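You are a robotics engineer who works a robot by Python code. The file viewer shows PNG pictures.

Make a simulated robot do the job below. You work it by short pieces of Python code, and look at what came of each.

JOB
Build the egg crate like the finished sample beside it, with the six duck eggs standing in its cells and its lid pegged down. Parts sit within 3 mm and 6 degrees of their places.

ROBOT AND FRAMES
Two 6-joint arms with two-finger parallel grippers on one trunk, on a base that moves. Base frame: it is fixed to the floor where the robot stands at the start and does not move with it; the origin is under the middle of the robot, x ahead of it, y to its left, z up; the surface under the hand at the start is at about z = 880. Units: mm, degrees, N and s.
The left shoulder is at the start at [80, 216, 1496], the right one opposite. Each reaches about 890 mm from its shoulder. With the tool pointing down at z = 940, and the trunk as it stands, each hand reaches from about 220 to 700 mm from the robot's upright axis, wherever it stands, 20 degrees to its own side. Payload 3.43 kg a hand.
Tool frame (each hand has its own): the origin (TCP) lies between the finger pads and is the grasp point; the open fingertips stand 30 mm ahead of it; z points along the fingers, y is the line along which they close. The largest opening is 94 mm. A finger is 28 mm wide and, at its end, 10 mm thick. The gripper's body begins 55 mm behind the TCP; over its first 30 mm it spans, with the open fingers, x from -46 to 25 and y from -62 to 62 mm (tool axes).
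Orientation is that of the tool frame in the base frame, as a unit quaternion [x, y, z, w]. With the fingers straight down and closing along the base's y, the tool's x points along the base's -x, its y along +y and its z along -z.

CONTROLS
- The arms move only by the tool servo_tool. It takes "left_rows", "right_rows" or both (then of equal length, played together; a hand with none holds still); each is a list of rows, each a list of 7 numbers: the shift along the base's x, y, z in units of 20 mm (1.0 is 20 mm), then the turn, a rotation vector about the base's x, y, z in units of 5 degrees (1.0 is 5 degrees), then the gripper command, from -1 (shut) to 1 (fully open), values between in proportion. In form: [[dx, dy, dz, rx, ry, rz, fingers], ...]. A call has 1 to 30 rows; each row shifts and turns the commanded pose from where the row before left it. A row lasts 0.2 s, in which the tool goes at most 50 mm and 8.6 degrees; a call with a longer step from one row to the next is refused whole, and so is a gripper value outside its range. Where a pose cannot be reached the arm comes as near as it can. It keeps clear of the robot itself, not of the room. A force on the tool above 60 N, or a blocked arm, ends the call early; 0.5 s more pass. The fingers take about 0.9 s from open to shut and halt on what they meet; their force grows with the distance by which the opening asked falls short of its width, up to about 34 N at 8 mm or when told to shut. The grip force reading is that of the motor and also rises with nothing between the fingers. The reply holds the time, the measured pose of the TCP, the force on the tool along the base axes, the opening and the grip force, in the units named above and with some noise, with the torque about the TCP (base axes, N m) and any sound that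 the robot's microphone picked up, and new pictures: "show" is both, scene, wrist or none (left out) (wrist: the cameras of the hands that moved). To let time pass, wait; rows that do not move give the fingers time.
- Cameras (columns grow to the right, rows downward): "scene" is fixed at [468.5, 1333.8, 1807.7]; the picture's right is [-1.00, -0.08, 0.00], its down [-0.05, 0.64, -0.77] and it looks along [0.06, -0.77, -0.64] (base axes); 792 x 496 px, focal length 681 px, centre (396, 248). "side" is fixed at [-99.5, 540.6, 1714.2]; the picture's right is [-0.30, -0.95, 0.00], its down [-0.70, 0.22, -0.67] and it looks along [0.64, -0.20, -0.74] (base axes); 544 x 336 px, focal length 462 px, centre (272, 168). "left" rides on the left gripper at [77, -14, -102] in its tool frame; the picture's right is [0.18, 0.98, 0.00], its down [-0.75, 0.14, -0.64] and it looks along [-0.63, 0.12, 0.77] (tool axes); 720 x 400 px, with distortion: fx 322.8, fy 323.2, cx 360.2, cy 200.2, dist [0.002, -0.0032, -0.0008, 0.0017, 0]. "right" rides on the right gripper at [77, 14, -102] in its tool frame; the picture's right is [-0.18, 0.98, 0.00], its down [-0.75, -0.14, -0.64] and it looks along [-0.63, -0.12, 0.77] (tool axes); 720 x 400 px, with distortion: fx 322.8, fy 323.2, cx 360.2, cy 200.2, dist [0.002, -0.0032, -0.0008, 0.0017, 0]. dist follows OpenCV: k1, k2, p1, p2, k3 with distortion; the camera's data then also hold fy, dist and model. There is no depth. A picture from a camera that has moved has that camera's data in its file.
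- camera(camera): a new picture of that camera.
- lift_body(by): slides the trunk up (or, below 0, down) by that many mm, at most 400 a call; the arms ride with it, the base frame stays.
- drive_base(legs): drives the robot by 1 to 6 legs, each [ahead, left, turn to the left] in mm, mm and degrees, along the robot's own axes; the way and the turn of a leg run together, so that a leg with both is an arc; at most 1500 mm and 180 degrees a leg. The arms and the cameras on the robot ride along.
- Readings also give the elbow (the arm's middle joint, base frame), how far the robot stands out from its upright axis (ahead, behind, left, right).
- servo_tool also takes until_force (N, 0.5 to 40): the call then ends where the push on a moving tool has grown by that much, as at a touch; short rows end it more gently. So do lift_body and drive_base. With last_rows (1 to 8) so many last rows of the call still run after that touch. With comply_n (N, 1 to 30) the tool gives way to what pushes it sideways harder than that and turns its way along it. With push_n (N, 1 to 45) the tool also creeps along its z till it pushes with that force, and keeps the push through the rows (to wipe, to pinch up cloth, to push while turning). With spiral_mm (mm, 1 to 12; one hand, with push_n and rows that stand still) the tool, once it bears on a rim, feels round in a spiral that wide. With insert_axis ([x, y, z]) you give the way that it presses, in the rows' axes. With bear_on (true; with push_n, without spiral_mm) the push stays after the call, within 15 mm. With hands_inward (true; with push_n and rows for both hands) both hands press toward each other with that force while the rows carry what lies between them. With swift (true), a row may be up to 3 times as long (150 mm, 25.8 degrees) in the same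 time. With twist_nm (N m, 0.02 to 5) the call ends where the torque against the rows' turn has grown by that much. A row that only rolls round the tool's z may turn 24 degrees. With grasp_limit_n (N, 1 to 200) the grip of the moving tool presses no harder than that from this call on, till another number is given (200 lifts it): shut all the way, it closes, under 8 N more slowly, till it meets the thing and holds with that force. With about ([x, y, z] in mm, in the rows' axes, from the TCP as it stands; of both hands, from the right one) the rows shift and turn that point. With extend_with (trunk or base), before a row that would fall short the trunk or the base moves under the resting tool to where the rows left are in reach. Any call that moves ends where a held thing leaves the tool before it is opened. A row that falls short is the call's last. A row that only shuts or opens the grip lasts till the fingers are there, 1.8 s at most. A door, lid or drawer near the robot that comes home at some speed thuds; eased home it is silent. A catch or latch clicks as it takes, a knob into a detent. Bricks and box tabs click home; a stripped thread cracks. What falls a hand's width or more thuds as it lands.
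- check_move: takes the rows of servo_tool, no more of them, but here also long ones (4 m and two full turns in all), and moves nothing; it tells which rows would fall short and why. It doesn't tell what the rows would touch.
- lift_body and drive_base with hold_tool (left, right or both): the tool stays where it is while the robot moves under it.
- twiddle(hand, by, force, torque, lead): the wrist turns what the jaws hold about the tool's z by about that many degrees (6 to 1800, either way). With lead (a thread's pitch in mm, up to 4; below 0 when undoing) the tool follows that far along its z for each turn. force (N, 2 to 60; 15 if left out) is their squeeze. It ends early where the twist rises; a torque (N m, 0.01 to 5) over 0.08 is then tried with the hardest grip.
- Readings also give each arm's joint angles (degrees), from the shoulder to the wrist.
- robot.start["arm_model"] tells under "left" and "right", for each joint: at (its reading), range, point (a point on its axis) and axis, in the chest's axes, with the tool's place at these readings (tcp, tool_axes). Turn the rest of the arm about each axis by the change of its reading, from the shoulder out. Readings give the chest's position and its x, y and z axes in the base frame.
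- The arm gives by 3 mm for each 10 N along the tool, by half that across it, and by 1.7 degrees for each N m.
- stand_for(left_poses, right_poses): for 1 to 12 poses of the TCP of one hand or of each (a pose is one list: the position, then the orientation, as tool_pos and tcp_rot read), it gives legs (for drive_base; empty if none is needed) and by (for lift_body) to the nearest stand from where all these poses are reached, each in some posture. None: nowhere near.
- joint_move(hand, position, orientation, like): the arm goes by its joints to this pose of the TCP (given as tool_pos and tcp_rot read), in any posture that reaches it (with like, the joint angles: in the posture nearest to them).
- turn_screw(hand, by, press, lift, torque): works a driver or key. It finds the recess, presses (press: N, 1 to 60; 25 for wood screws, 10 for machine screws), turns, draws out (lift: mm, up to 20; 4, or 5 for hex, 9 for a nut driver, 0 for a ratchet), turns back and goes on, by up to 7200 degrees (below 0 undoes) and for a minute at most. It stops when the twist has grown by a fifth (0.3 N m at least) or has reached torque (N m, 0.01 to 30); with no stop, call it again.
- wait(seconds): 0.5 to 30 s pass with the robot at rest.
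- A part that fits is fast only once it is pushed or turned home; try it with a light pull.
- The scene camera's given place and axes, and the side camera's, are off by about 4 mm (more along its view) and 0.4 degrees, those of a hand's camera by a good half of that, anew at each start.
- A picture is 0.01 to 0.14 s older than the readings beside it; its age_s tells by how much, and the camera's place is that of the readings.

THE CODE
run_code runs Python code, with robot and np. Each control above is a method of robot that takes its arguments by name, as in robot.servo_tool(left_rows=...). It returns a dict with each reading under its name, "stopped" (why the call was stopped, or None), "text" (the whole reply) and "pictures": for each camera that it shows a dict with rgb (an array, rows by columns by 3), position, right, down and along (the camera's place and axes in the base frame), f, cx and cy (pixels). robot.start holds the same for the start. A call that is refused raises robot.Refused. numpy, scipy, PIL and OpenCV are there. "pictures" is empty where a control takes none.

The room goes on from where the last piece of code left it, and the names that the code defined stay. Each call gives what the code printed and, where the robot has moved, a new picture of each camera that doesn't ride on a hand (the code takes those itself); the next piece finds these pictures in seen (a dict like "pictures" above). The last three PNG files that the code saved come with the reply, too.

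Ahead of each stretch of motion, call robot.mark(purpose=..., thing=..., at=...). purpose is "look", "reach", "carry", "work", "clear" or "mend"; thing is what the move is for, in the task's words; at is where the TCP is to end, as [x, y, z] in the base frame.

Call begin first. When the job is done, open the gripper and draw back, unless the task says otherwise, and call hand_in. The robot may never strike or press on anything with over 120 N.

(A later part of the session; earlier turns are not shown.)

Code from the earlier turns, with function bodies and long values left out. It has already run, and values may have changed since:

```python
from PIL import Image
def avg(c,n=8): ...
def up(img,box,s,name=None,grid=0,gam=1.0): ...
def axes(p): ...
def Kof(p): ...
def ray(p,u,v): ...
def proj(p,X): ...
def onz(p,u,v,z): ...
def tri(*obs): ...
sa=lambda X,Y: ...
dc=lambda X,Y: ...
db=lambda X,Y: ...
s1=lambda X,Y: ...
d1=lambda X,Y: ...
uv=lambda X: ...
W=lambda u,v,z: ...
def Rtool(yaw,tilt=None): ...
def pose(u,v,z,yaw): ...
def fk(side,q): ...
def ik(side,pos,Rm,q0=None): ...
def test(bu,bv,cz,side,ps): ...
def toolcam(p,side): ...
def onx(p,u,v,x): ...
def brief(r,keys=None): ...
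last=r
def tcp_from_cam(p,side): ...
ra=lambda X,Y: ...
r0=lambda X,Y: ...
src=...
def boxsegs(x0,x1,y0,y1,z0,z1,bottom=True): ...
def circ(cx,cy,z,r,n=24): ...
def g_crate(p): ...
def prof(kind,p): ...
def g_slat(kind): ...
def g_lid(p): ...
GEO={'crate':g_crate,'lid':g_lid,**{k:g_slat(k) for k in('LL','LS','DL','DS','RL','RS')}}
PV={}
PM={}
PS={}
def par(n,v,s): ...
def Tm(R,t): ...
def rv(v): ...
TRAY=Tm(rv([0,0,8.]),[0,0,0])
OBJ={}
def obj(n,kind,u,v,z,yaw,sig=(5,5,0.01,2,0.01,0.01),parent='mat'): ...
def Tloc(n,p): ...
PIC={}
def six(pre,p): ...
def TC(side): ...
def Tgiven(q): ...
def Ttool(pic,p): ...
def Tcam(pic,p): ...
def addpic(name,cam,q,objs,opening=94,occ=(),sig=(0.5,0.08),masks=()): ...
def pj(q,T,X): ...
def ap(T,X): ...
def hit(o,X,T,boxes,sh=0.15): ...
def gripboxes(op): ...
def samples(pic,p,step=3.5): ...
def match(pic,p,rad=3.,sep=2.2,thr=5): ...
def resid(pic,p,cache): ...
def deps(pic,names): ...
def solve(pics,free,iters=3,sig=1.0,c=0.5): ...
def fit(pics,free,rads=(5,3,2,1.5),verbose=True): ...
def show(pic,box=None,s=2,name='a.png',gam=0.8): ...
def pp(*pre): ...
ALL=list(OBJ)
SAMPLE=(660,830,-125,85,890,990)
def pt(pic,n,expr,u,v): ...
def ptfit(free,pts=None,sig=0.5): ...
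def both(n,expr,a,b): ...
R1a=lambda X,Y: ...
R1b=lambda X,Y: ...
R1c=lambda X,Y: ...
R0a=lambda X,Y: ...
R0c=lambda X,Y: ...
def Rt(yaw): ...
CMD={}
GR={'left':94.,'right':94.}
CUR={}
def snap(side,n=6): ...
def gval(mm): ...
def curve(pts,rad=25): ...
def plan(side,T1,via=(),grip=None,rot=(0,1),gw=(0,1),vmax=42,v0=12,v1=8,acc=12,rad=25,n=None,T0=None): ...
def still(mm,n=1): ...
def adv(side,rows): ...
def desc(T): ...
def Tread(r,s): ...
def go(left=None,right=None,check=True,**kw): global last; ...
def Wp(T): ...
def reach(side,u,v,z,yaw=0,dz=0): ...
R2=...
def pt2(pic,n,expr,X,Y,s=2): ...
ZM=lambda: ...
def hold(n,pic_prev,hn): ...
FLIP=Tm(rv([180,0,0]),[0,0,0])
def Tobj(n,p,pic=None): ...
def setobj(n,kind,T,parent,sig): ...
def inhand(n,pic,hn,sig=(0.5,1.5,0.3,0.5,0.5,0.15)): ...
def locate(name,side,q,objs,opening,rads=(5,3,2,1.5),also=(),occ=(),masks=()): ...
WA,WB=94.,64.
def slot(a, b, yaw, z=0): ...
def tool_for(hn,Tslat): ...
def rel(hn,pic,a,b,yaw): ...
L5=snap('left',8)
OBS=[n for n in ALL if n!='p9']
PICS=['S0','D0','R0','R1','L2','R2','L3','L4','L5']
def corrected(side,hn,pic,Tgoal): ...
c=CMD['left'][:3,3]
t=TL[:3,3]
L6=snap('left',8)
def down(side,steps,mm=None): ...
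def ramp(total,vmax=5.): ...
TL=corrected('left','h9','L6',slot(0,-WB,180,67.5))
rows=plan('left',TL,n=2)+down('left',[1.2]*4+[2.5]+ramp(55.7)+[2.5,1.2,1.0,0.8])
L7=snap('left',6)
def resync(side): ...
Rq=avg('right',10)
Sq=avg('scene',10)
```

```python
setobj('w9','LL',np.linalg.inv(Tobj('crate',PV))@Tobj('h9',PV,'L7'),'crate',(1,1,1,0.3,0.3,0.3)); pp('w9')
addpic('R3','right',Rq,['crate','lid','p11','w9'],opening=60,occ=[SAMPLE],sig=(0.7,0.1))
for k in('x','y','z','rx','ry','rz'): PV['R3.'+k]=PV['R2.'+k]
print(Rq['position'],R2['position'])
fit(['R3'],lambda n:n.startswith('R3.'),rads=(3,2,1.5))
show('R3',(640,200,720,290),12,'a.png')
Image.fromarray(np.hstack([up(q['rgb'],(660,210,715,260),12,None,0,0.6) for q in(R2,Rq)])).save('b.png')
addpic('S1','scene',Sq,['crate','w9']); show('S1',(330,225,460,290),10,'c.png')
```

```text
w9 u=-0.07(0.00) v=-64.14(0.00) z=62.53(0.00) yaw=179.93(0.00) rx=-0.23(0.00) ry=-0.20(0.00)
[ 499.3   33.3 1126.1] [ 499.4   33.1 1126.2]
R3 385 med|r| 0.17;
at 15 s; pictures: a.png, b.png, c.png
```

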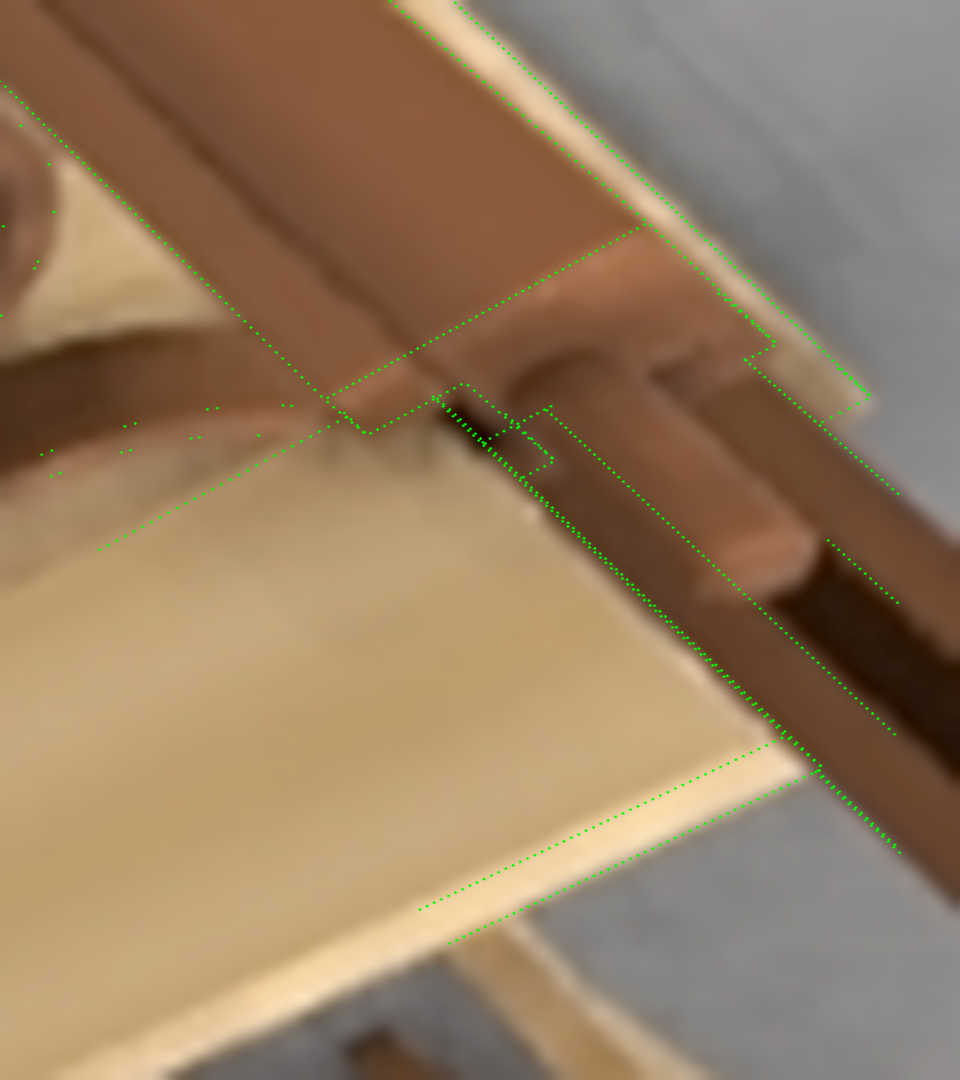

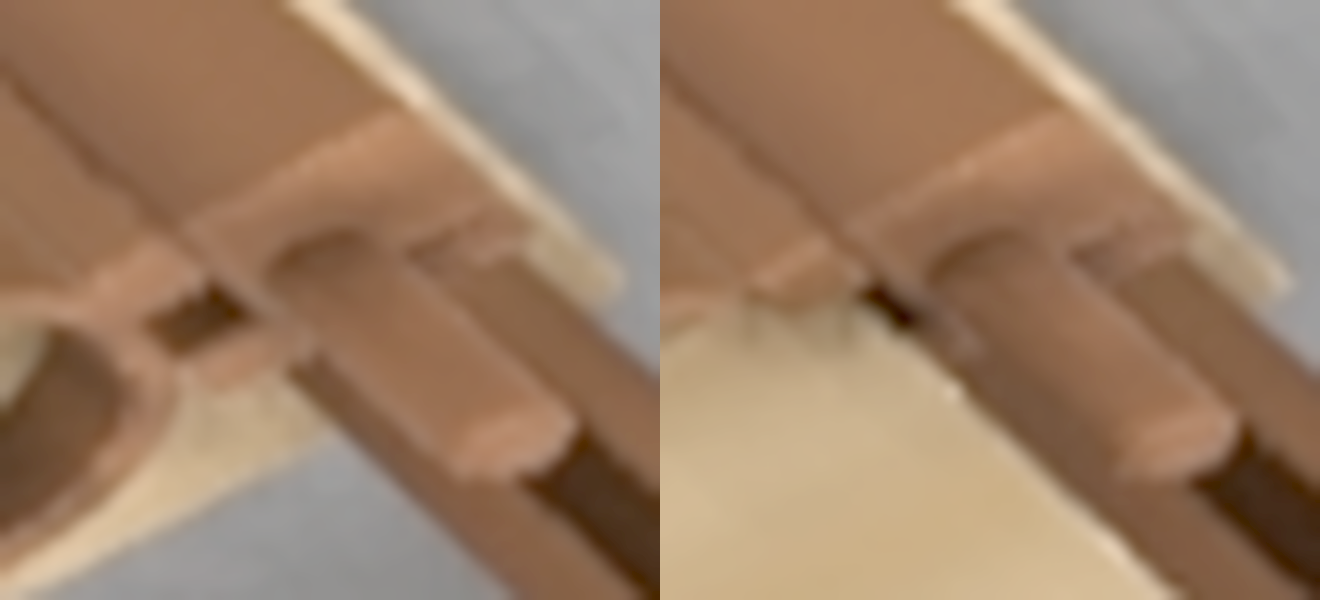

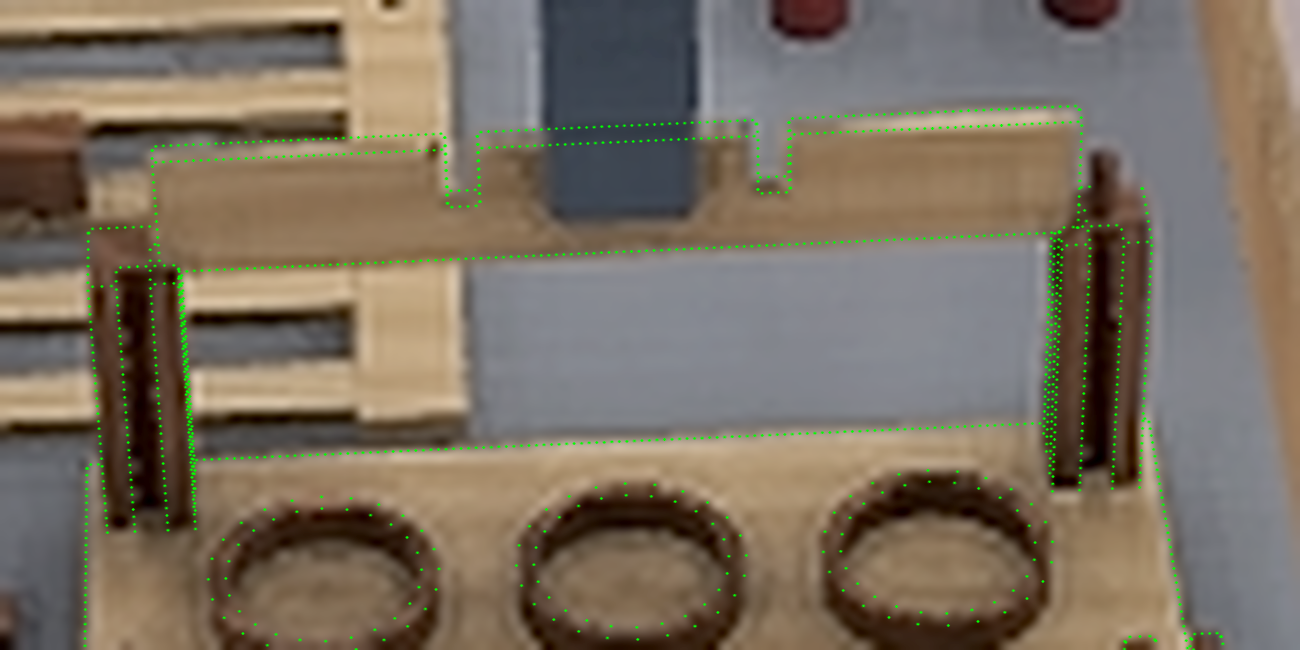

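```python
CMD['left'][2,3]=1006.8
rows=down('left',[1.2]*3+[2,3]+ramp(48.5)+[2.5,1.5,1.2,0.8])
r=go(left=rows,until_force=5)
if r['stopped']: resync('left')
L8=snap('left',6)
locate('L8','left',L8,OBS+['h9'],5)
print(rel('h9','L8',0,-WB,180))
show('L8',(0,0,720,300),2,'a.png')
```

```text
t 18.9 stopped: None ["left joints allow a turn about the tool's z of: [200.0, -140.0]"]
left cmd [599.22 246.57 943.7   -0.25  -0.03  -0.23] cam [600.07 245.15 945.93  -0.36   0.16   0.01] read [599.72 245.63 946.1   -0.32   0.24   0.1 ] F [0.8  0.69 0.6 ] M [-0.02  0.03 -0.02] open 3.7 grip 34.2 chest z 1495.4
L8 870 med|r| 0.19; 
L8 tool [600.1  246.59 946.38  -0.41   0.22  -0.04] cmd [599.22 246.57 943.7   -0.25  -0.03  -0.23]
[-0.52 -0.3   2.17 -0.21 -0.03 -0.05]
at 19 s; pictures: scene, side, a.png
```

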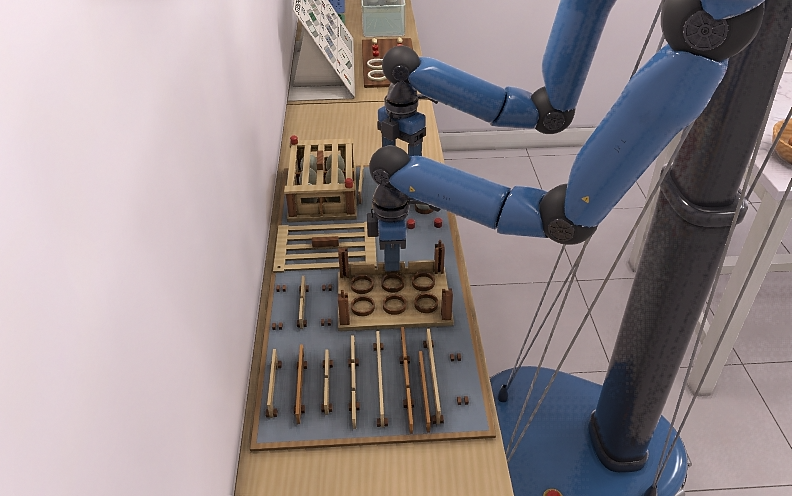

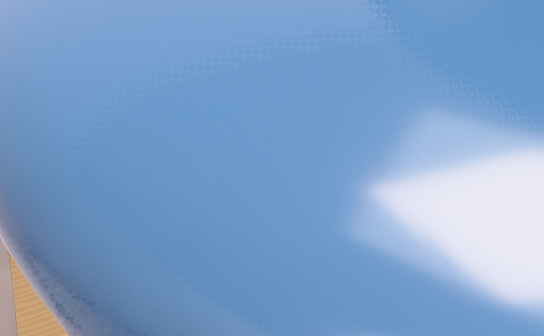

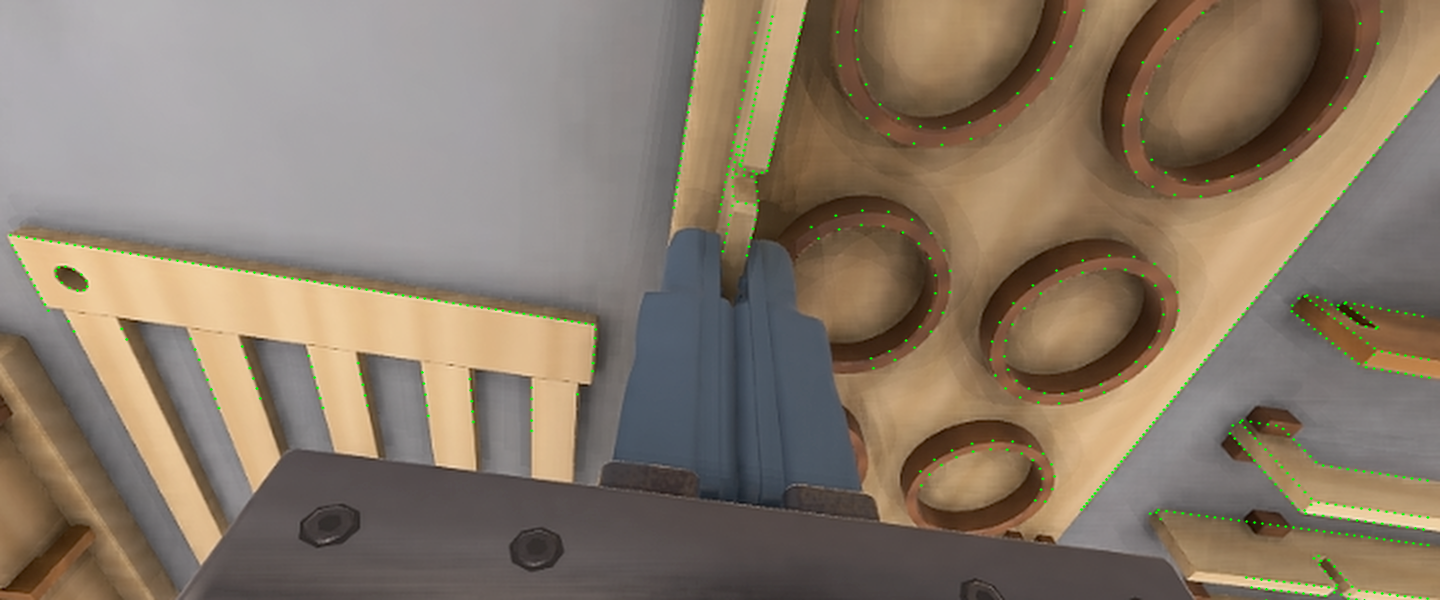

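```python
CMD['left'][2,3]=946.2
r=go(left=down('left',[1.2,1.0,0.6,0.5]),until_force=4)
if r['stopped']: resync('left')
L9=snap('left',6)
locate('L9','left',L9,OBS+['h9'],5)
print(rel('h9','L9',0,-WB,180))
```

```text
t 19.9 stopped: stopped in row 3 (left hand): the force on the tool changed by as much as was asked; the commanded pose now lies on the row's line, as far along as the tool got ["left joints allow a turn about the tool's z of: [200.0, -140.0]", "stopped in row 3 (left hand): the force on the tool changed by as much as was asked; the commanded pose now lies on the row's line, as far along as the tool got"]
left cmd [599.22 246.57 942.9   -0.25  -0.03  -0.23] cam [600.08 245.36 946.02  -0.34   0.14   0.01] read [599.73 245.72 946.    -0.32   0.12   0.11] F [ 0.6  -0.79  1.  ] M [-0.   -0.03  0.04] open 3.7 grip 33.9 chest z 1495.3
L9 854 med|r| 0.19; 
L9 tool [600.13 246.75 946.04  -0.38   0.2   -0.02] cmd [599.22 246.57 946.01  -0.25  -0.03  -0.23]
[-0.54 -0.45  1.83 -0.19 -0.04 -0.02]
at 20 s; pictures: scene, side
```

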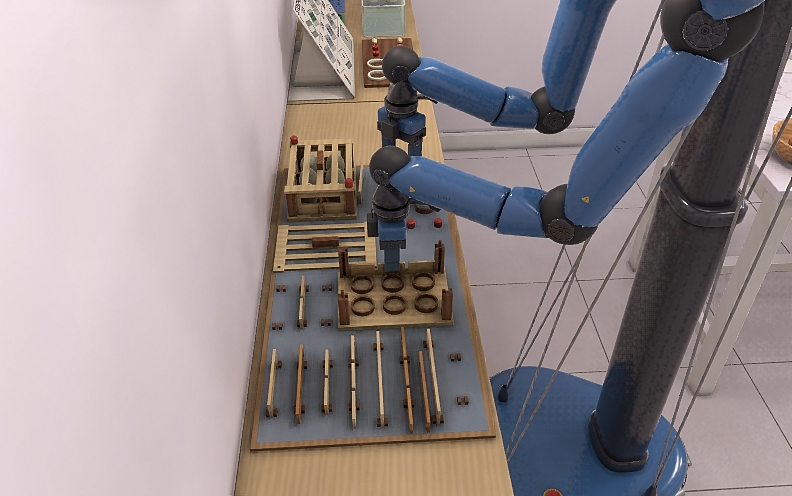

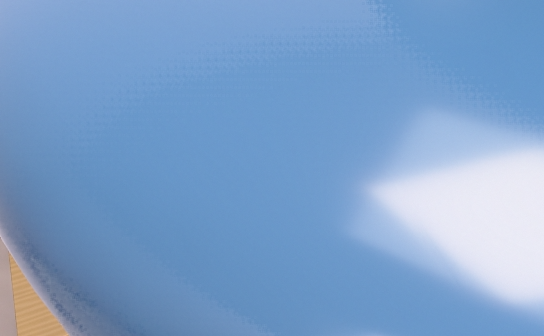

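```python
# parts stand 1.2 mm deeper than the mat's visible face
SINK=1.2
PV['zmat']-=SINK;PM['zmat']-=SINK
for n,v in(('h',28.5),('hr',36.55),('tb',11.96),('lt',6.4),('rgap',19.0)): PV[n]=PM[n]=v; PS[n]=0.012
PV['h9.z']-=SINK;PM['h9.z']-=SINK
src=src.replace("    for b in e['occ']:","    occs.append((np.eye(4),[(-2000,2000,-2000,2000,800,p['zmat']+SINK+0.25)]))\n    for b in e['occ']:")
i=src.index('def samples');j=src.index('def match'); exec(src[i:j])
RACK=[n for n in ALL if n!='p9']; PLACED=[]
def placed(hn,pic,wn):
    T=np.linalg.inv(Tobj('crate',PV))@Tobj(hn,PV,pic); setobj(wn,OBJ[hn]['kind'],T,'crate',(0.7,0.7,0.5,0.3,0.5,0.2)); PLACED.append(wn)
placed('h9','L9','w9'); PV['w9.z']=PM['w9.z']=0
def grasp_pose(n,yaw,off=0,tip=15):
    T=Tobj(n,PV); c=ap(T,np.array([[off,0,tip+30.]]))[0]
    return Tm(Rt(yaw+(PV[n+'.yaw']-90)),c)
robot.mark(purpose='clear',thing='first long side board of the crate',at=Wp(CMD['left']))
r=go(left=still(13),check=False)
TL=grasp_pose('p4',-90,tip=15.5); print(desc(TL)); c=CMD['left'][:3,3]; t=TL[:3,3]
robot.mark(purpose='reach',thing='second long side board of the crate',at=Wp(TL))
rows=plan('left',TL,via=[(c[0],c[1],1005),(630,440,1010),(t[0],t[1],990)],grip=16,gw=(0.2,0.6),rot=(0.12,0.85),rad=[35,60,30],v0=8,v1=5); print(len(rows))
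r=go(left=rows)
L10=snap('left',6); locate('L10','left',L10,RACK+PLACED,16)
print(np.linalg.inv(Ttool('L10',PV)@FLIP)@Tobj('p4',PV))
show('L10',(0,0,720,300),2,'a.png')
```

```text
t 20.7 stopped: None ["left joints allow a turn about the tool's z of: [200.0, -140.0]"]
left cmd [599.22 246.57 946.01  -0.25  -0.03  -0.23] cam [600.86 247.57 946.    -0.33   0.14   0.03] read [600.23 247.78 945.4   -0.32   0.12   0.11] F [-1.08  0.25 -0.1 ] M [ 0.04 -0.01 -0.04] open 12.8 grip 0.0 chest z 1495.3
[680.6  513.59 934.01 -90.23   0.     0.  ]
17
t 24.6 stopped: None ["left joints allow a turn about the tool's z of: [70.0, -260.0]"]
left cmd [680.6  513.59 934.01 -90.23   0.     0.  ] cam [678.28 514.54 933.12 -90.18  -0.07  -0.11] read [680.95 514.64 932.7  -90.13  -0.09  -0.08] F [ 0.51 -0.68 -0.1 ] M [-0.02 -0.01  0.02] open 15.8 grip 0.1 chest z 1495.3
L10 1412 med|r| 0.17; 
L10 tool [679.51 514.64 933.35 -90.22  -0.05  -0.09] cmd [680.6  513.59 934.01 -90.23   0.     0.  ]
[[  1.     0.    -0.    -1.01]
 [ -0.     1.    -0.    -1.03]
 [  0.     0.     1.   -44.84]
 [  0.     0.     0.     1.  ]]
at 25 s; pictures: scene, side, a.png
```

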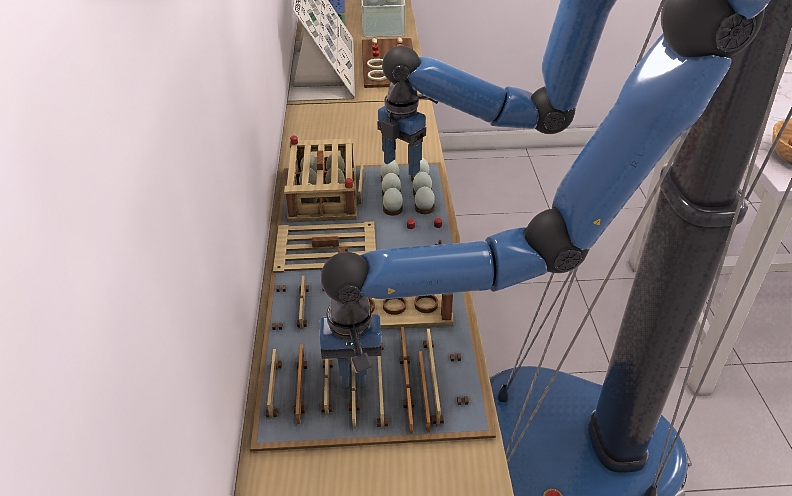

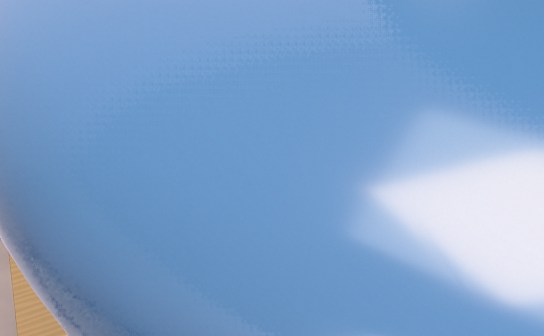

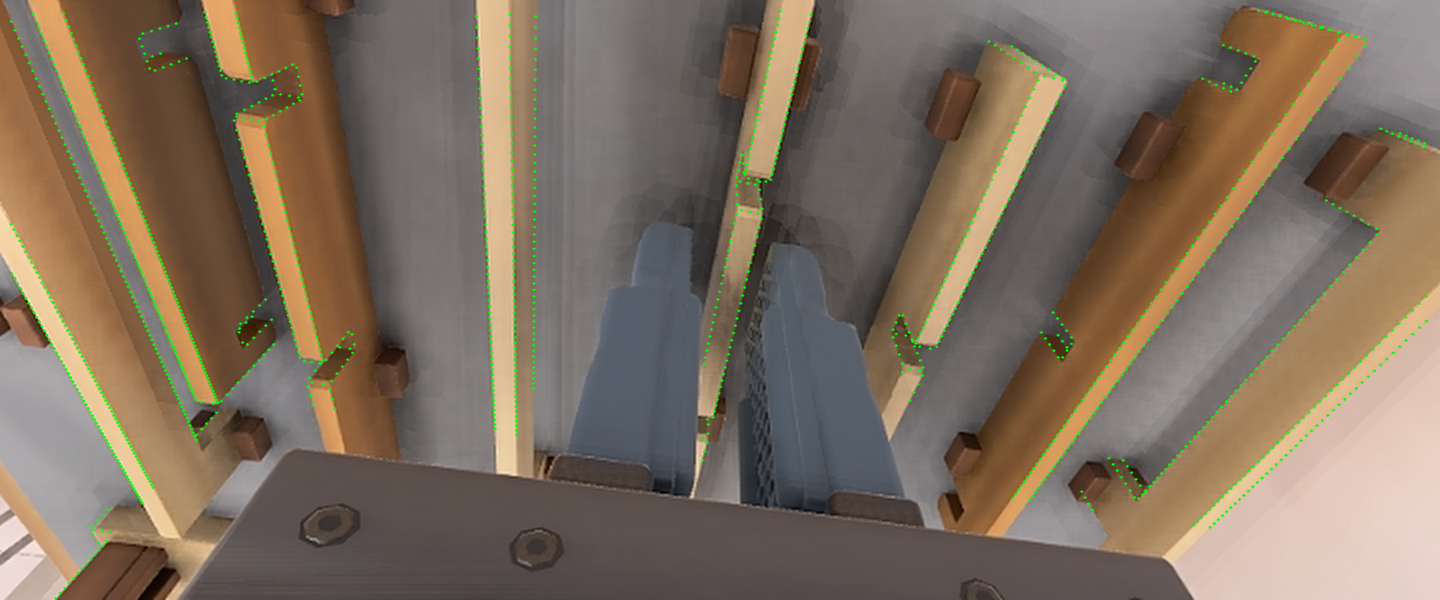

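```python
cnt={'left':10,'right':3}
def look(side,objs,n=6,opening=None,**kw):
    cnt[side]+=1; name=side[0].upper()+str(cnt[side]); q=snap(side,n)
    locate(name,side,q,objs,last[side+'_opening'] if opening is None else opening,**kw); return name
def close_on(side,n,shift=(0,0,0)):
    row=still(0); row[0][:3]=[float(x) for x in TRAY[:3,:3]@np.array(shift,float)/20]
    go(**{side:row},check=False)
    if n in RACK: RACK.remove(n)
    pic=look(side,RACK+PLACED,opening=5,occ=[(Tobj(n,PV),GEO[OBJ[n]['kind']](PV)[1])])
    hn='h'+n[1:]; inhand(n,pic,hn,sig=(0.5,0.15,0.3,0.12,0.2,0.15))
    print('before shutting',[round(PV[hn+'.'+k],2) for k in('u','v','z','yaw','rx','ry')])
    PV[hn+'.v']=PM[hn+'.v']=0; PV[hn+'.rx']=PM[hn+'.rx']=0; PV[hn+'.yaw']=PM[hn+'.yaw']=180*round(PV[hn+'.yaw']/180)
    PIC[pic]['objs'].append(hn); PIC[pic]['occ']=[SAMPLE]
    fit([pic],lambda m:m.split('.')[0] in(pic,hn),rads=(3,2,1.5)); pp(hn)
    return hn,pic
PICS+=['L6','L8','L10']
fit(PICS,lambda n:True,rads=(2.5,2,1.5)); pp('','left','crate',*RACK)
hn,pic=close_on('left','p4',(0.8,0,0))
```

```text
S0 837 med|r| 0.21; D0 468 med|r| 0.08; R0 457 med|r| 0.16; R1 979 med|r| 0.14; L2 1082 med|r| 0.08; R2 401 med|r| 0.17; L3 913 med|r| 0.09; L4 916 med|r| 0.08; L5 1295 med|r| 0.15; L6 1156 med|r| 0.15; L8 788 med|r| 0.16; L10 1424 med|r| 0.11; 
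dims zmat=888.71(0.85) La=213.86(0.31) Lb=153.86(0.18) tb=11.96(0.01) A=90.66(0.15) B=60.68(0.14) H=64.82(0.21) core=11.97(0.12) g=6.56(0.15) gd=5.43(0.11) P=59.96(0.09) rh=10.64(0.11) ro=22.45(0.06) ri=18.96(0.06) h=28.50(0.01) nw=6.25(0.07) nd=14.37(0.13) t=4.89(0.02) Ll=177.97(0.31) Ls=118.12(0.22) Dl=207.65(0.54) Ds=147.86(0.28) Pn=60.01(0.13) Dln=94.15(0.45) Dsn=64.01(0.16) hr=36.55(0.01) rgap=19.00(0.01) leg=15.84(0.14) lLa=209.91(0.49) lLb=149.90(0.26) lt=6.40(0.01) le=24.00(3.00) lha=94.00(0.28) lhb=64.11(0.17) lhr=3.71(0.10) lp=32.02(0.05) lw=13.78(0.08) ha=55.32(0.79) hb=12.81(0.31) hh=17.69(0.28)
left x=-0.31(0.21) rx=0.29(0.05) y=1.70(0.53) ry=0.00(0.06) z=1.35(0.76) rz=-0.04(0.06)
crate u=599.38(0.34) v=310.03(0.33) yaw=-0.34(0.07)
crate u=599.38(0.34) v=310.03(0.33) yaw=-0.34(0.07)
p1 u=815.11(0.45) v=512.53(0.45) yaw=89.73(0.16)
p2 u=770.27(0.40) v=512.79(0.42) yaw=89.74(0.10)
p3 u=725.31(0.37) v=512.98(0.40) yaw=89.81(0.10)
p4 u=680.30(0.35) v=513.20(0.39) yaw=89.74(0.07)
p5 u=635.29(0.33) v=513.37(0.40) yaw=89.73(0.07)
p6 u=590.30(0.33) v=513.71(0.38) yaw=89.71(0.07)
p7 u=563.09(0.34) v=543.52(0.42) yaw=89.69(0.08)
p8 u=545.30(0.33) v=513.85(0.46) yaw=89.74(0.07)
p10 u=774.54(0.41) v=317.72(0.48) yaw=89.74(0.25)
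p11 u=653.49(0.63) v=-66.19(0.63) yaw=85.61(0.16)
lid u=733.66(0.49) v=140.91(0.42) yaw=-0.24(0.08)
t 25.3 stopped: None ["left joints allow a turn about the tool's z of: [70.0, -260.0]"]
left cmd [681.4  513.59 934.01 -90.23   0.     0.  ] cam [680.55 514.62 934.26 -90.25  -0.04  -0.02] read [682.5  515.63 933.6  -90.13  -0.09  -0.08] F [-0.4   0.76  0.8 ] M [-0.03  0.05  0.01] open 3.9 grip 34.2 chest z 1495.3
L11 1303 med|r| 0.11; 
L11 tool [680.36 514.46 933.21 -90.2   -0.06  -0.08] cmd [681.4  513.59 934.01 -90.23   0.     0.  ]
before shutting [-1.22, 0.12, -44.5, -0.06, np.float64(0.08), np.float64(-0.06)]
L11 1387 med|r| 0.11; 
h4 u=-0.84(0.22) v=0.00(0.10) z=-44.53(0.29) yaw=0.01(0.10) rx=-0.01(0.17) ry=-0.03(0.15)
at 25 s; pictures: scene, side
```

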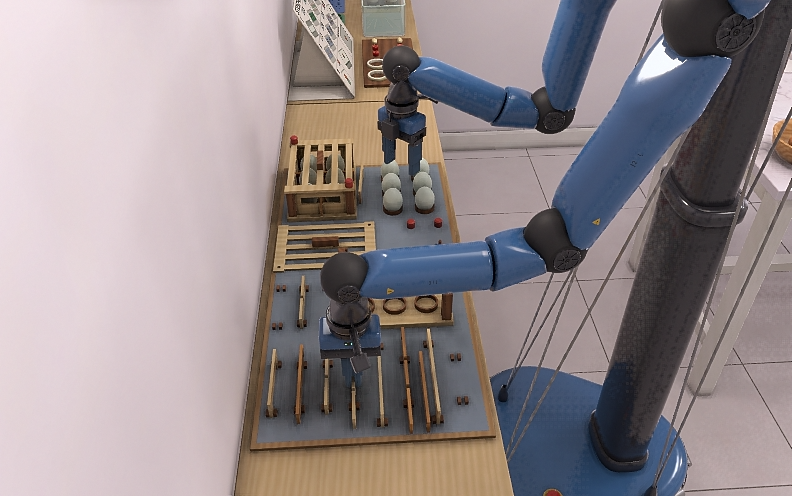

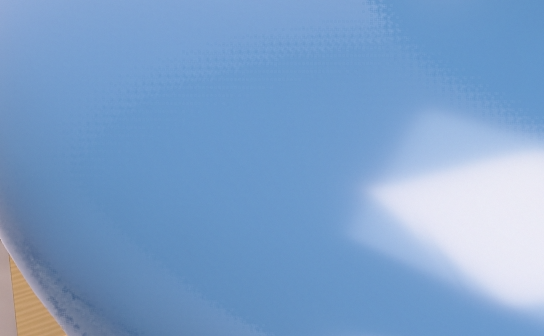

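```python
TL=tool_for(hn,slot(-0.6,WB,180,70)); print(desc(TL)); c=CMD['left'][:3,3]; t=TL[:3,3]
robot.mark(purpose='carry',thing='second long side board of the crate',at=Wp(tool_for(hn,slot(0,WB,180,0))))
rows=plan('left',TL,via=[(c[0],c[1],1030),(t[0],440,1033),(t[0],t[1]+6,1028)],rot=(0.2,0.8),rad=[50,40,12],v0=8,v1=4,acc=9); print(len(rows))
r=go(left=rows)
pic=look('left',RACK+PLACED+[hn]); print(rel(hn,pic,0,WB,180))
show(pic,(0,0,720,300),2,'a.png')
```

```text
[ 598.29  374.05 1015.2    -0.35   -0.01   -0.03]
18
t 29.3 stopped: None ["left joints allow a turn about the tool's z of: [180.0, -150.0]"]
left cmd [ 598.29  374.05 1015.2    -0.35   -0.01   -0.03] cam [ 597.08  372.67 1013.98   -0.4    -0.14    0.29] read [ 597.84  375.25 1014.7    -0.32   -0.21    0.25] F [ 0.71  0.   -0.2 ] M [-0.   -0.03 -0.03] open 3.9 grip 33.8 chest z 1495.3
L12 1565 med|r| 0.17; 
L12 tool [ 597.99  374.22 1014.55   -0.39    0.03    0.31] cmd [ 598.29  374.05 1015.2    -0.35   -0.01   -0.03]
[ 1.16 -0.21 69.35 -0.04 -0.35 -0.04]
at 29 s; pictures: scene, side, a.png
```

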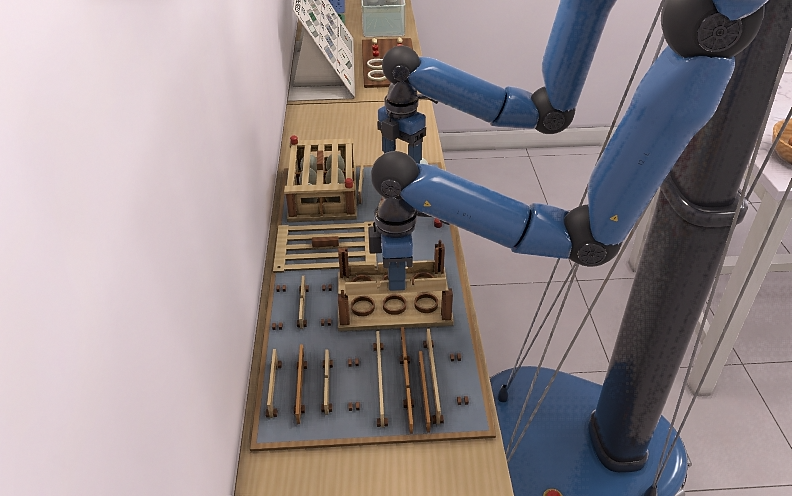

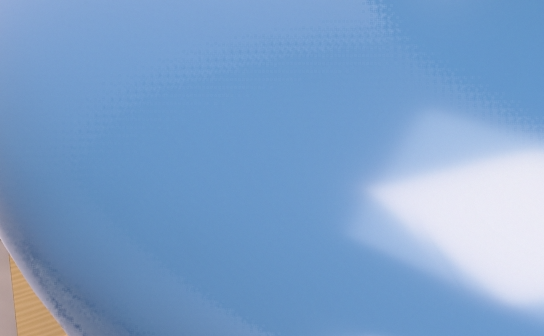

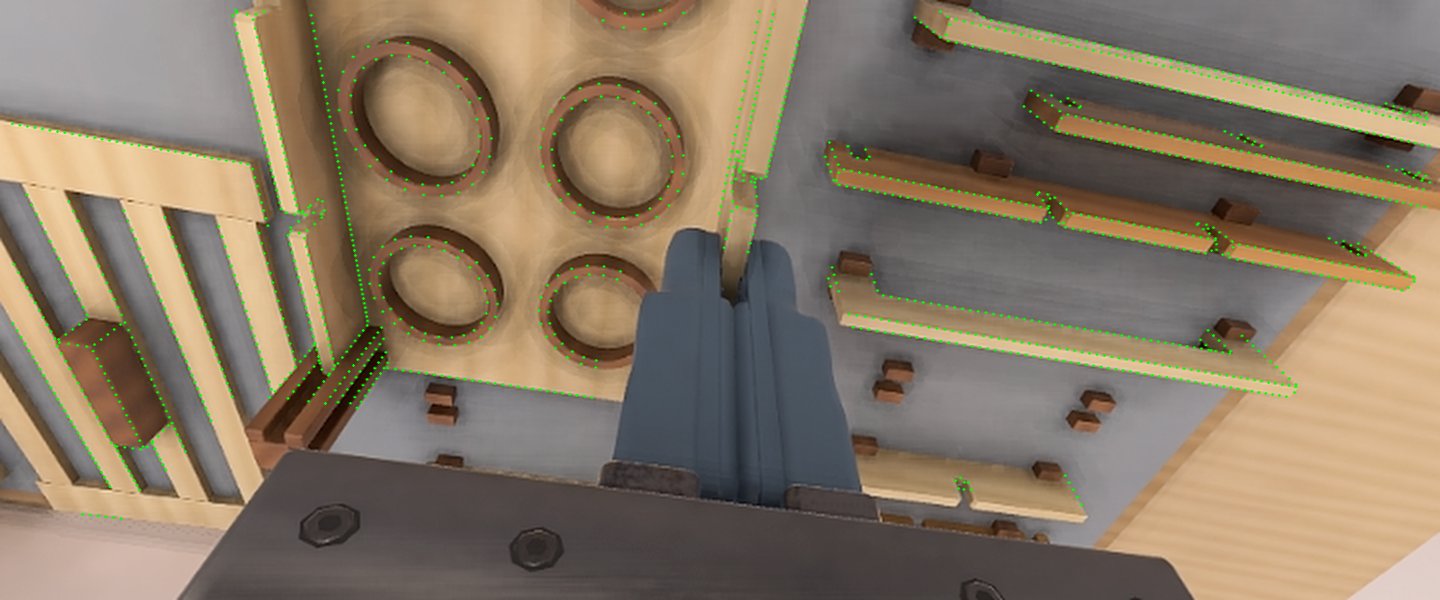

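```python
PICS+=['L11',pic]
fit(PICS,lambda n:True,rads=(2,1.5),verbose=False); pp('crate','w9',hn); print(rel(hn,pic,0,WB,180))
def corr2(side,hn,pic,Tgoal):
    """shift and yaw only"""
    Th=Tobj(hn,PV,pic); D=Tgoal[:3,:3]@Th[:3,:3].T; dy=np.degrees(np.arctan2(D[1,0],D[0,0])); Rz=rv([0,0,dy])
    Tt=Ttool(pic,PV); new=Tgoal[:3,3]+Rz@(Tt[:3,3]-Th[:3,3]); C=CMD[side]
    return Tm(Rz@C[:3,:3],C[:3,3]+new-Tt[:3,3])
def insert(side,hn,pic,a,b,yaw,ztop=65,zend=0,force=6,zpre=None):
    T=corr2(side,hn,pic,slot(a,b,yaw,ztop+2.5)); print('to',desc(T))
    rest=ztop+2.5-6-zend-4.5
    rows=plan(side,T,n=2)+down(side,[1.5]*4+ramp(rest)+[2.5,1.5,1.0,0.8,0.7])
    r=go(**{side:rows},until_force=force)
    if r['stopped']: resync(side)
    pic=look(side,RACK+PLACED+[hn]); print('in slot',rel(hn,pic,a,b,yaw)); return pic
pic=insert('left',hn,pic,0,WB,180)
show(pic,(0,0,720,300),2,'a.png')
```

```text
crate u=599.58(0.31) v=309.81(0.30) yaw=-0.28(0.06)
w9 u=0.71(0.33) v=-63.60(0.28) z=-0.04(0.43) yaw=179.95(0.14) rx=0.30(0.32) ry=-0.03(0.18)
h4 u=-1.04(0.32) v=-0.00(0.11) z=-44.50(0.29) yaw=0.01(0.10) rx=0.00(0.16) ry=-0.04(0.15)
[ 1.38 -0.26 69.63  0.01 -0.32 -0.1 ]
to [ 599.67  373.77 1013.07   -0.25   -0.01   -0.03]
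t 34.7 stopped: stopped in row 23 (left hand): the force on the tool changed by as much as was asked; the commanded pose now lies on the row's line, as far along as the tool got ["left joints allow a turn about the tool's z of: [180.0, -150.0]", "stopped in row 23 (left hand): the force on the tool changed by as much as was asked; the commanded pose now lies on the row's line, as far along as the tool got"]
left cmd [599.67 373.77 943.57  -0.25  -0.01  -0.03] cam [600.44 374.67 945.01  -0.08   0.    -0.01] read [601.03 374.19 944.8   -0.09   0.     0.  ] F [ 0.09 -0.11  1.2 ] M [ 0.01  0.03 -0.01] open 3.9 grip 33.2 chest z 1495.3
L13 1253 med|r| 0.18; 
L13 tool [599.72 373.76 945.31  -0.12   0.01  -0.01] cmd [599.67 373.77 944.91  -0.25  -0.01  -0.03]
in slot [-0.87  0.04  0.39 -0.   -0.04  0.17]
at 35 s; pictures: scene, side, a.png
```

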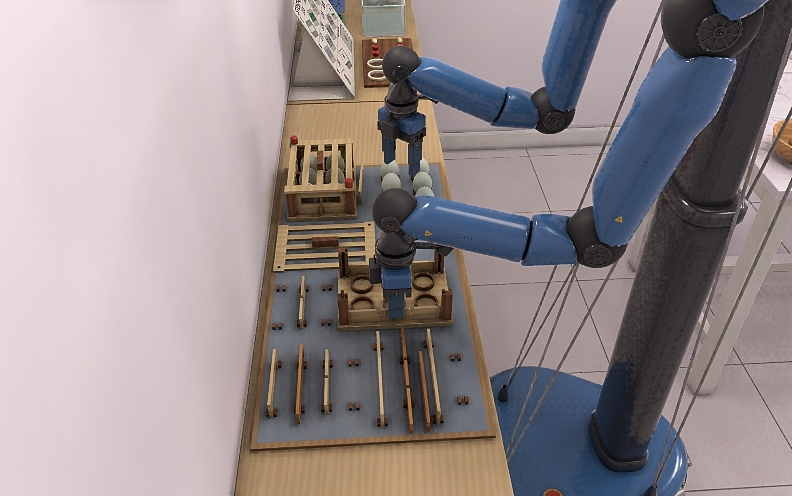

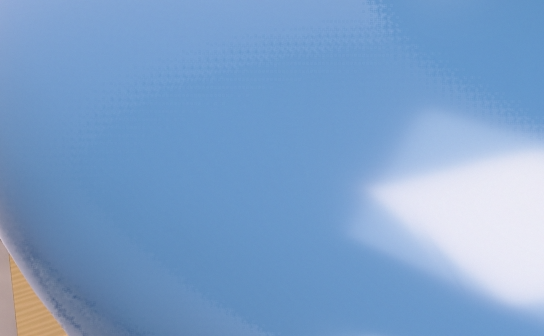

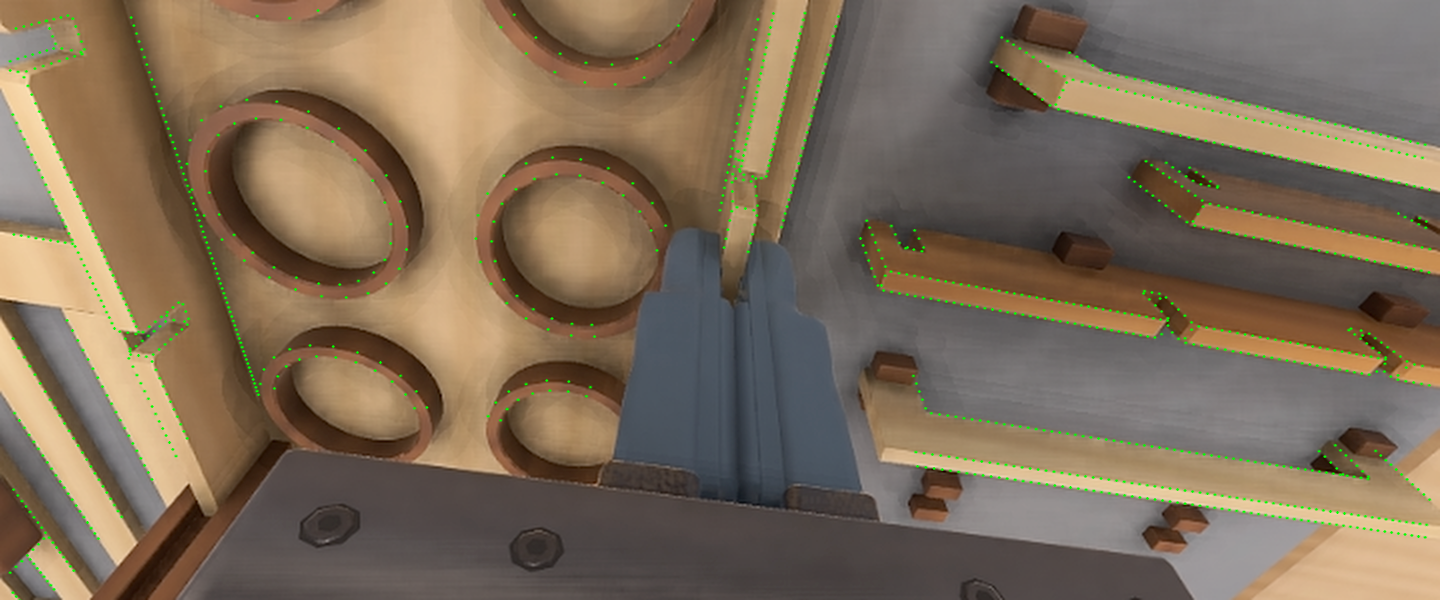

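```python
def release(side,hn,pic,thing,mm=13,z=0):
    wn='w'+hn[1:]; placed(hn,pic,wn)
    if z is not None: PV[wn+'.z']=PM[wn+'.z']=z
    PV[wn+'.ry']=PM[wn+'.ry']=0
    robot.mark(purpose='clear',thing=thing,at=Wp(CMD[side]))
    go(**{side:still(mm)},check=False)
def offs(pic,n):
    T=np.linalg.inv(Ttool(pic,PV))@Tobj(n,PV); Tt=Ttool(pic,PV); To=Tobj(n,PV)
    d=To[:3,1]*((To[:3,3]-Tt[:3,3])@To[:3,1])
    print(n,'in tool',T[:3,3],'lateral shift to centre',d); return d
release('left',hn,pic,'second long side board of the crate'); PICS.append(pic)
TL=grasp_pose('p3',-90,tip=15.5); c=CMD['left'][:3,3]; t=TL[:3,3]
robot.mark(purpose='reach',thing='first short end board of the crate',at=Wp(TL))
rows=plan('left',TL,via=[(c[0],c[1],1000),(650,460,1005),(t[0],t[1],985)],grip=16,gw=(0.2,0.6),rot=(0.12,0.85),rad=[35,40,30],v0=8,v1=5); print(len(rows))
r=go(left=rows)
pic=look('left',RACK+PLACED); d=offs(pic,'p3')
show(pic,(0,0,720,300),1.5,'a.png')
```

```text
t 35.4 stopped: None ["left joints allow a turn about the tool's z of: [180.0, -150.0]"]
left cmd [599.67 373.77 944.91  -0.25  -0.01  -0.03] cam [599.15 375.08 944.6   -0.11   0.     0.08] read [599.34 375.14 946.    -0.09   0.     0.  ] F [-0.1  -0.69  0.2 ] M [ 0.02 -0.04 -0.01] open 12.7 grip 0.1 chest z 1495.3
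16
t 39.1 stopped: None ["left joints allow a turn about the tool's z of: [70.0, -260.0]"]
left cmd [725.37 512.61 933.96 -90.19   0.     0.  ] cam [723.1  512.88 934.51 -89.93   0.22  -0.04] read [724.44 512.97 935.2  -89.97   0.16  -0.01] F [-0.1  -0.69  0.8 ] M [ 0.02 -0.    0.02] open 16.0 grip 0.0 chest z 1495.3
L14 867 med|r| 0.13; 
L14 tool [723.   512.42 935.96 -89.99   0.2   -0.12] cmd [725.37 512.61 933.96 -90.19   0.     0.  ]
p3 in tool [ 0.02  2.27 47.5 ] lateral shift to centre [ 2.37 -0.01 -0.  ]
at 39 s; pictures: scene, side, a.png
```

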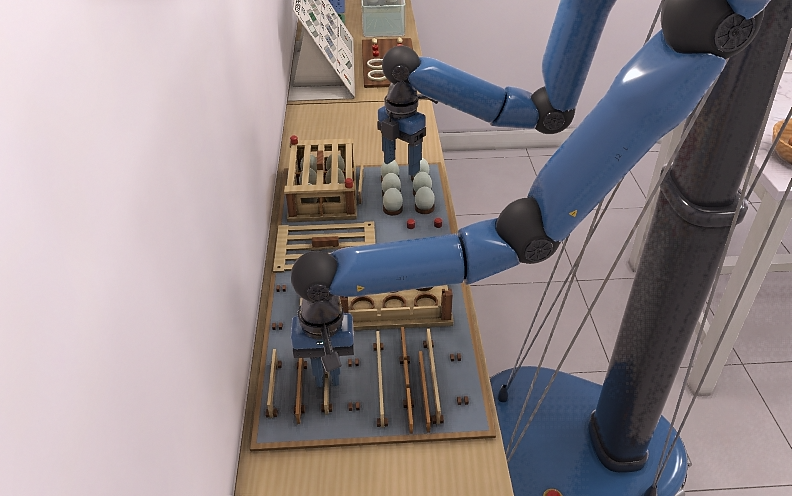

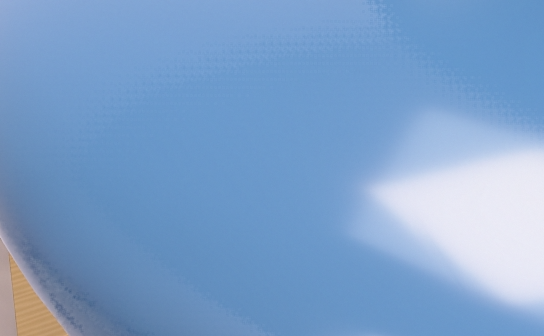

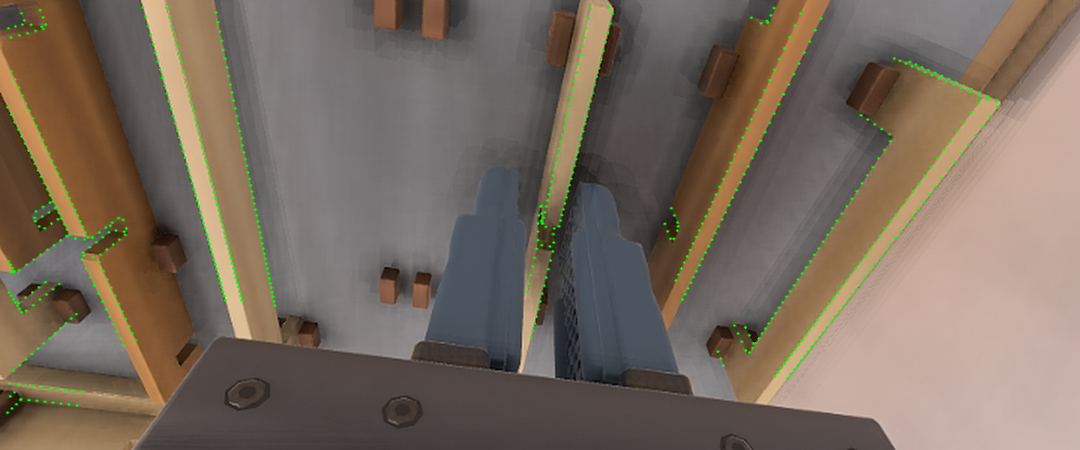

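```python
def close_on(side,n,shift=(0,0,0)):
    rows=still(GR[side]) if np.linalg.norm(shift)>0.5 else []
    if rows: rows[0][:3]=[float(x) for x in TRAY[:3,:3]@np.array(shift,float)/20]
    go(**{side:rows+still(0)},check=False)
    if n in RACK: RACK.remove(n)
    pic=look(side,RACK+PLACED,opening=5,occ=[(Tobj(n,PV),GEO[OBJ[n]['kind']](PV)[1])])
    hn='h'+n[1:]; inhand(n,pic,hn,sig=(0.5,0.15,0.3,0.12,0.2,0.15))
    print('before shutting',np.array([PV[hn+'.'+k] for k in('u','v','z','yaw','rx','ry')]))
    PV[hn+'.v']=PM[hn+'.v']=0; PV[hn+'.rx']=PM[hn+'.rx']=0; PV[hn+'.yaw']=PM[hn+'.yaw']=180*round(PV[hn+'.yaw']/180)
    PIC[pic]['objs'].append(hn); PIC[pic]['occ']=[SAMPLE]
    fit([pic],lambda m:m.split('.')[0] in(pic,hn),rads=(3,2,1.5)); pp(hn)
    return hn,pic
hn,pic=close_on('left','p3',(2.2,0,-1.5))
show(pic,(280,0,480,200),3,'a.png')
```

```text
t 39.9 stopped: None ["left joints allow a turn about the tool's z of: [70.0, -260.0]"]
left cmd [727.57 512.61 932.46 -90.19   0.     0.  ] cam [726.4  513.06 932.75 -89.92   0.22  -0.17] read [726.02 514.16 933.6  -89.97   0.16  -0.01] F [-0.76 -0.4   0.2 ] M [ 0.    0.   -0.02] open 4.3 grip 34.0 chest z 1495.3
L15 727 med|r| 0.12; 
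L15 tool [725.63 512.2  933.4  -89.98   0.21  -0.12] cmd [727.57 512.61 932.46 -90.19   0.     0.  ]
before shutting [  0.25   0.35 -44.93  -0.2    0.12   0.21]
L15 780 med|r| 0.12; 
h3 u=0.25(0.50) v=-0.12(0.10) z=-44.86(0.29) yaw=-0.05(0.10) rx=0.10(0.18) ry=0.20(0.15)
at 40 s; pictures: scene, side, a.png
```

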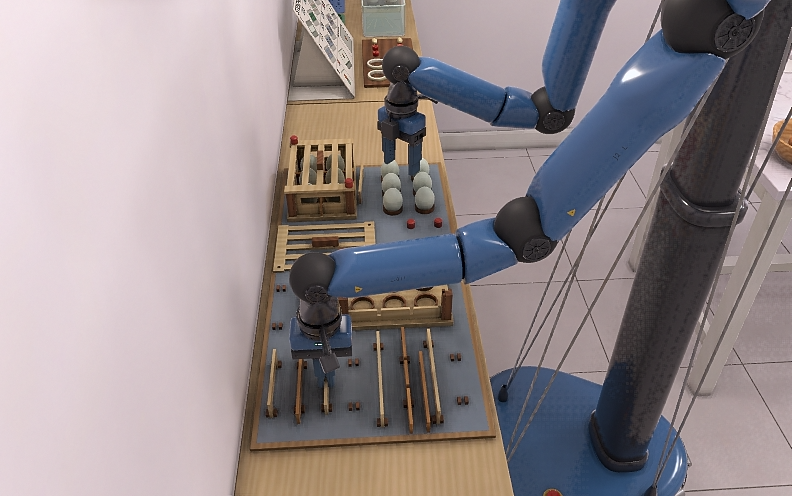

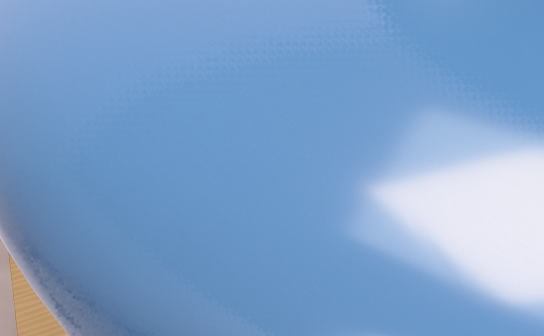

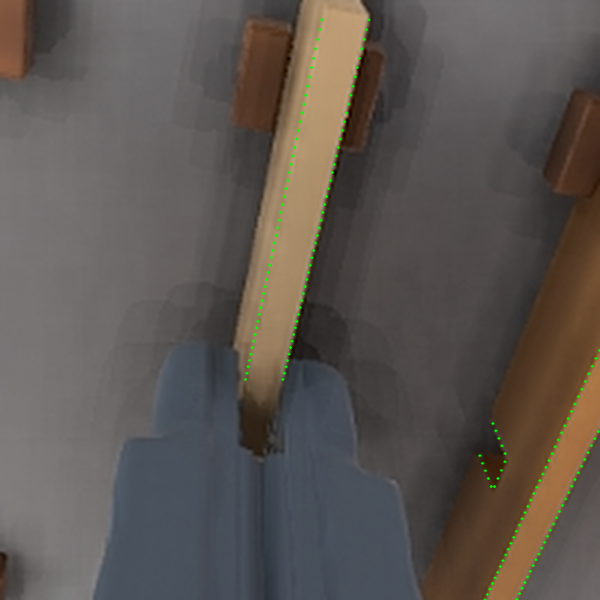

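```python
TL=tool_for(hn,slot(-WA,0.4,90,70)); print(desc(TL)); c=CMD['left'][:3,3]; t=TL[:3,3]
robot.mark(purpose='carry',thing='first short end board of the crate',at=Wp(tool_for(hn,slot(-WA,0,90,0))))
rows=plan('left',TL,via=[(c[0],c[1],1030),(570,t[1]+1,1030),(t[0]+8,t[1],1026)],rot=(0.2,0.8),rad=[50,45,12],v0=8,v1=4,acc=9); print(len(rows))
r=go(left=rows)
pic=look('left',RACK+PLACED+[hn]); print(rel(hn,pic,-WA,0,90))
show(pic,(0,0,720,300),2,'a.png')
```

```text
[ 505.39  310.27 1015.28  -90.23    0.2    -0.1 ]
14
t 43.0 stopped: None ["left joints allow a turn about the tool's z of: [110.0, -230.0]"]
left cmd [ 505.39  310.27 1015.28  -90.23    0.2    -0.1 ] cam [ 503.46  309.   1014.51  -89.94    0.24   -0.08] read [ 505.73  310.44 1013.6   -89.97    0.08   -0.09] F [0.15 0.38 0.5 ] M [ 0.02 -0.   -0.01] open 4.4 grip 33.7 chest z 1495.3
L16 919 med|r| 0.20; 
L16 tool [ 503.86  309.08 1014.29  -89.83    0.25   -0.2 ] cmd [ 505.39  310.27 1015.28  -90.23    0.2    -0.1 ]
[-0.75  1.44 69.01 -0.1  -0.06  0.41]
at 43 s; pictures: scene, side, a.png
```

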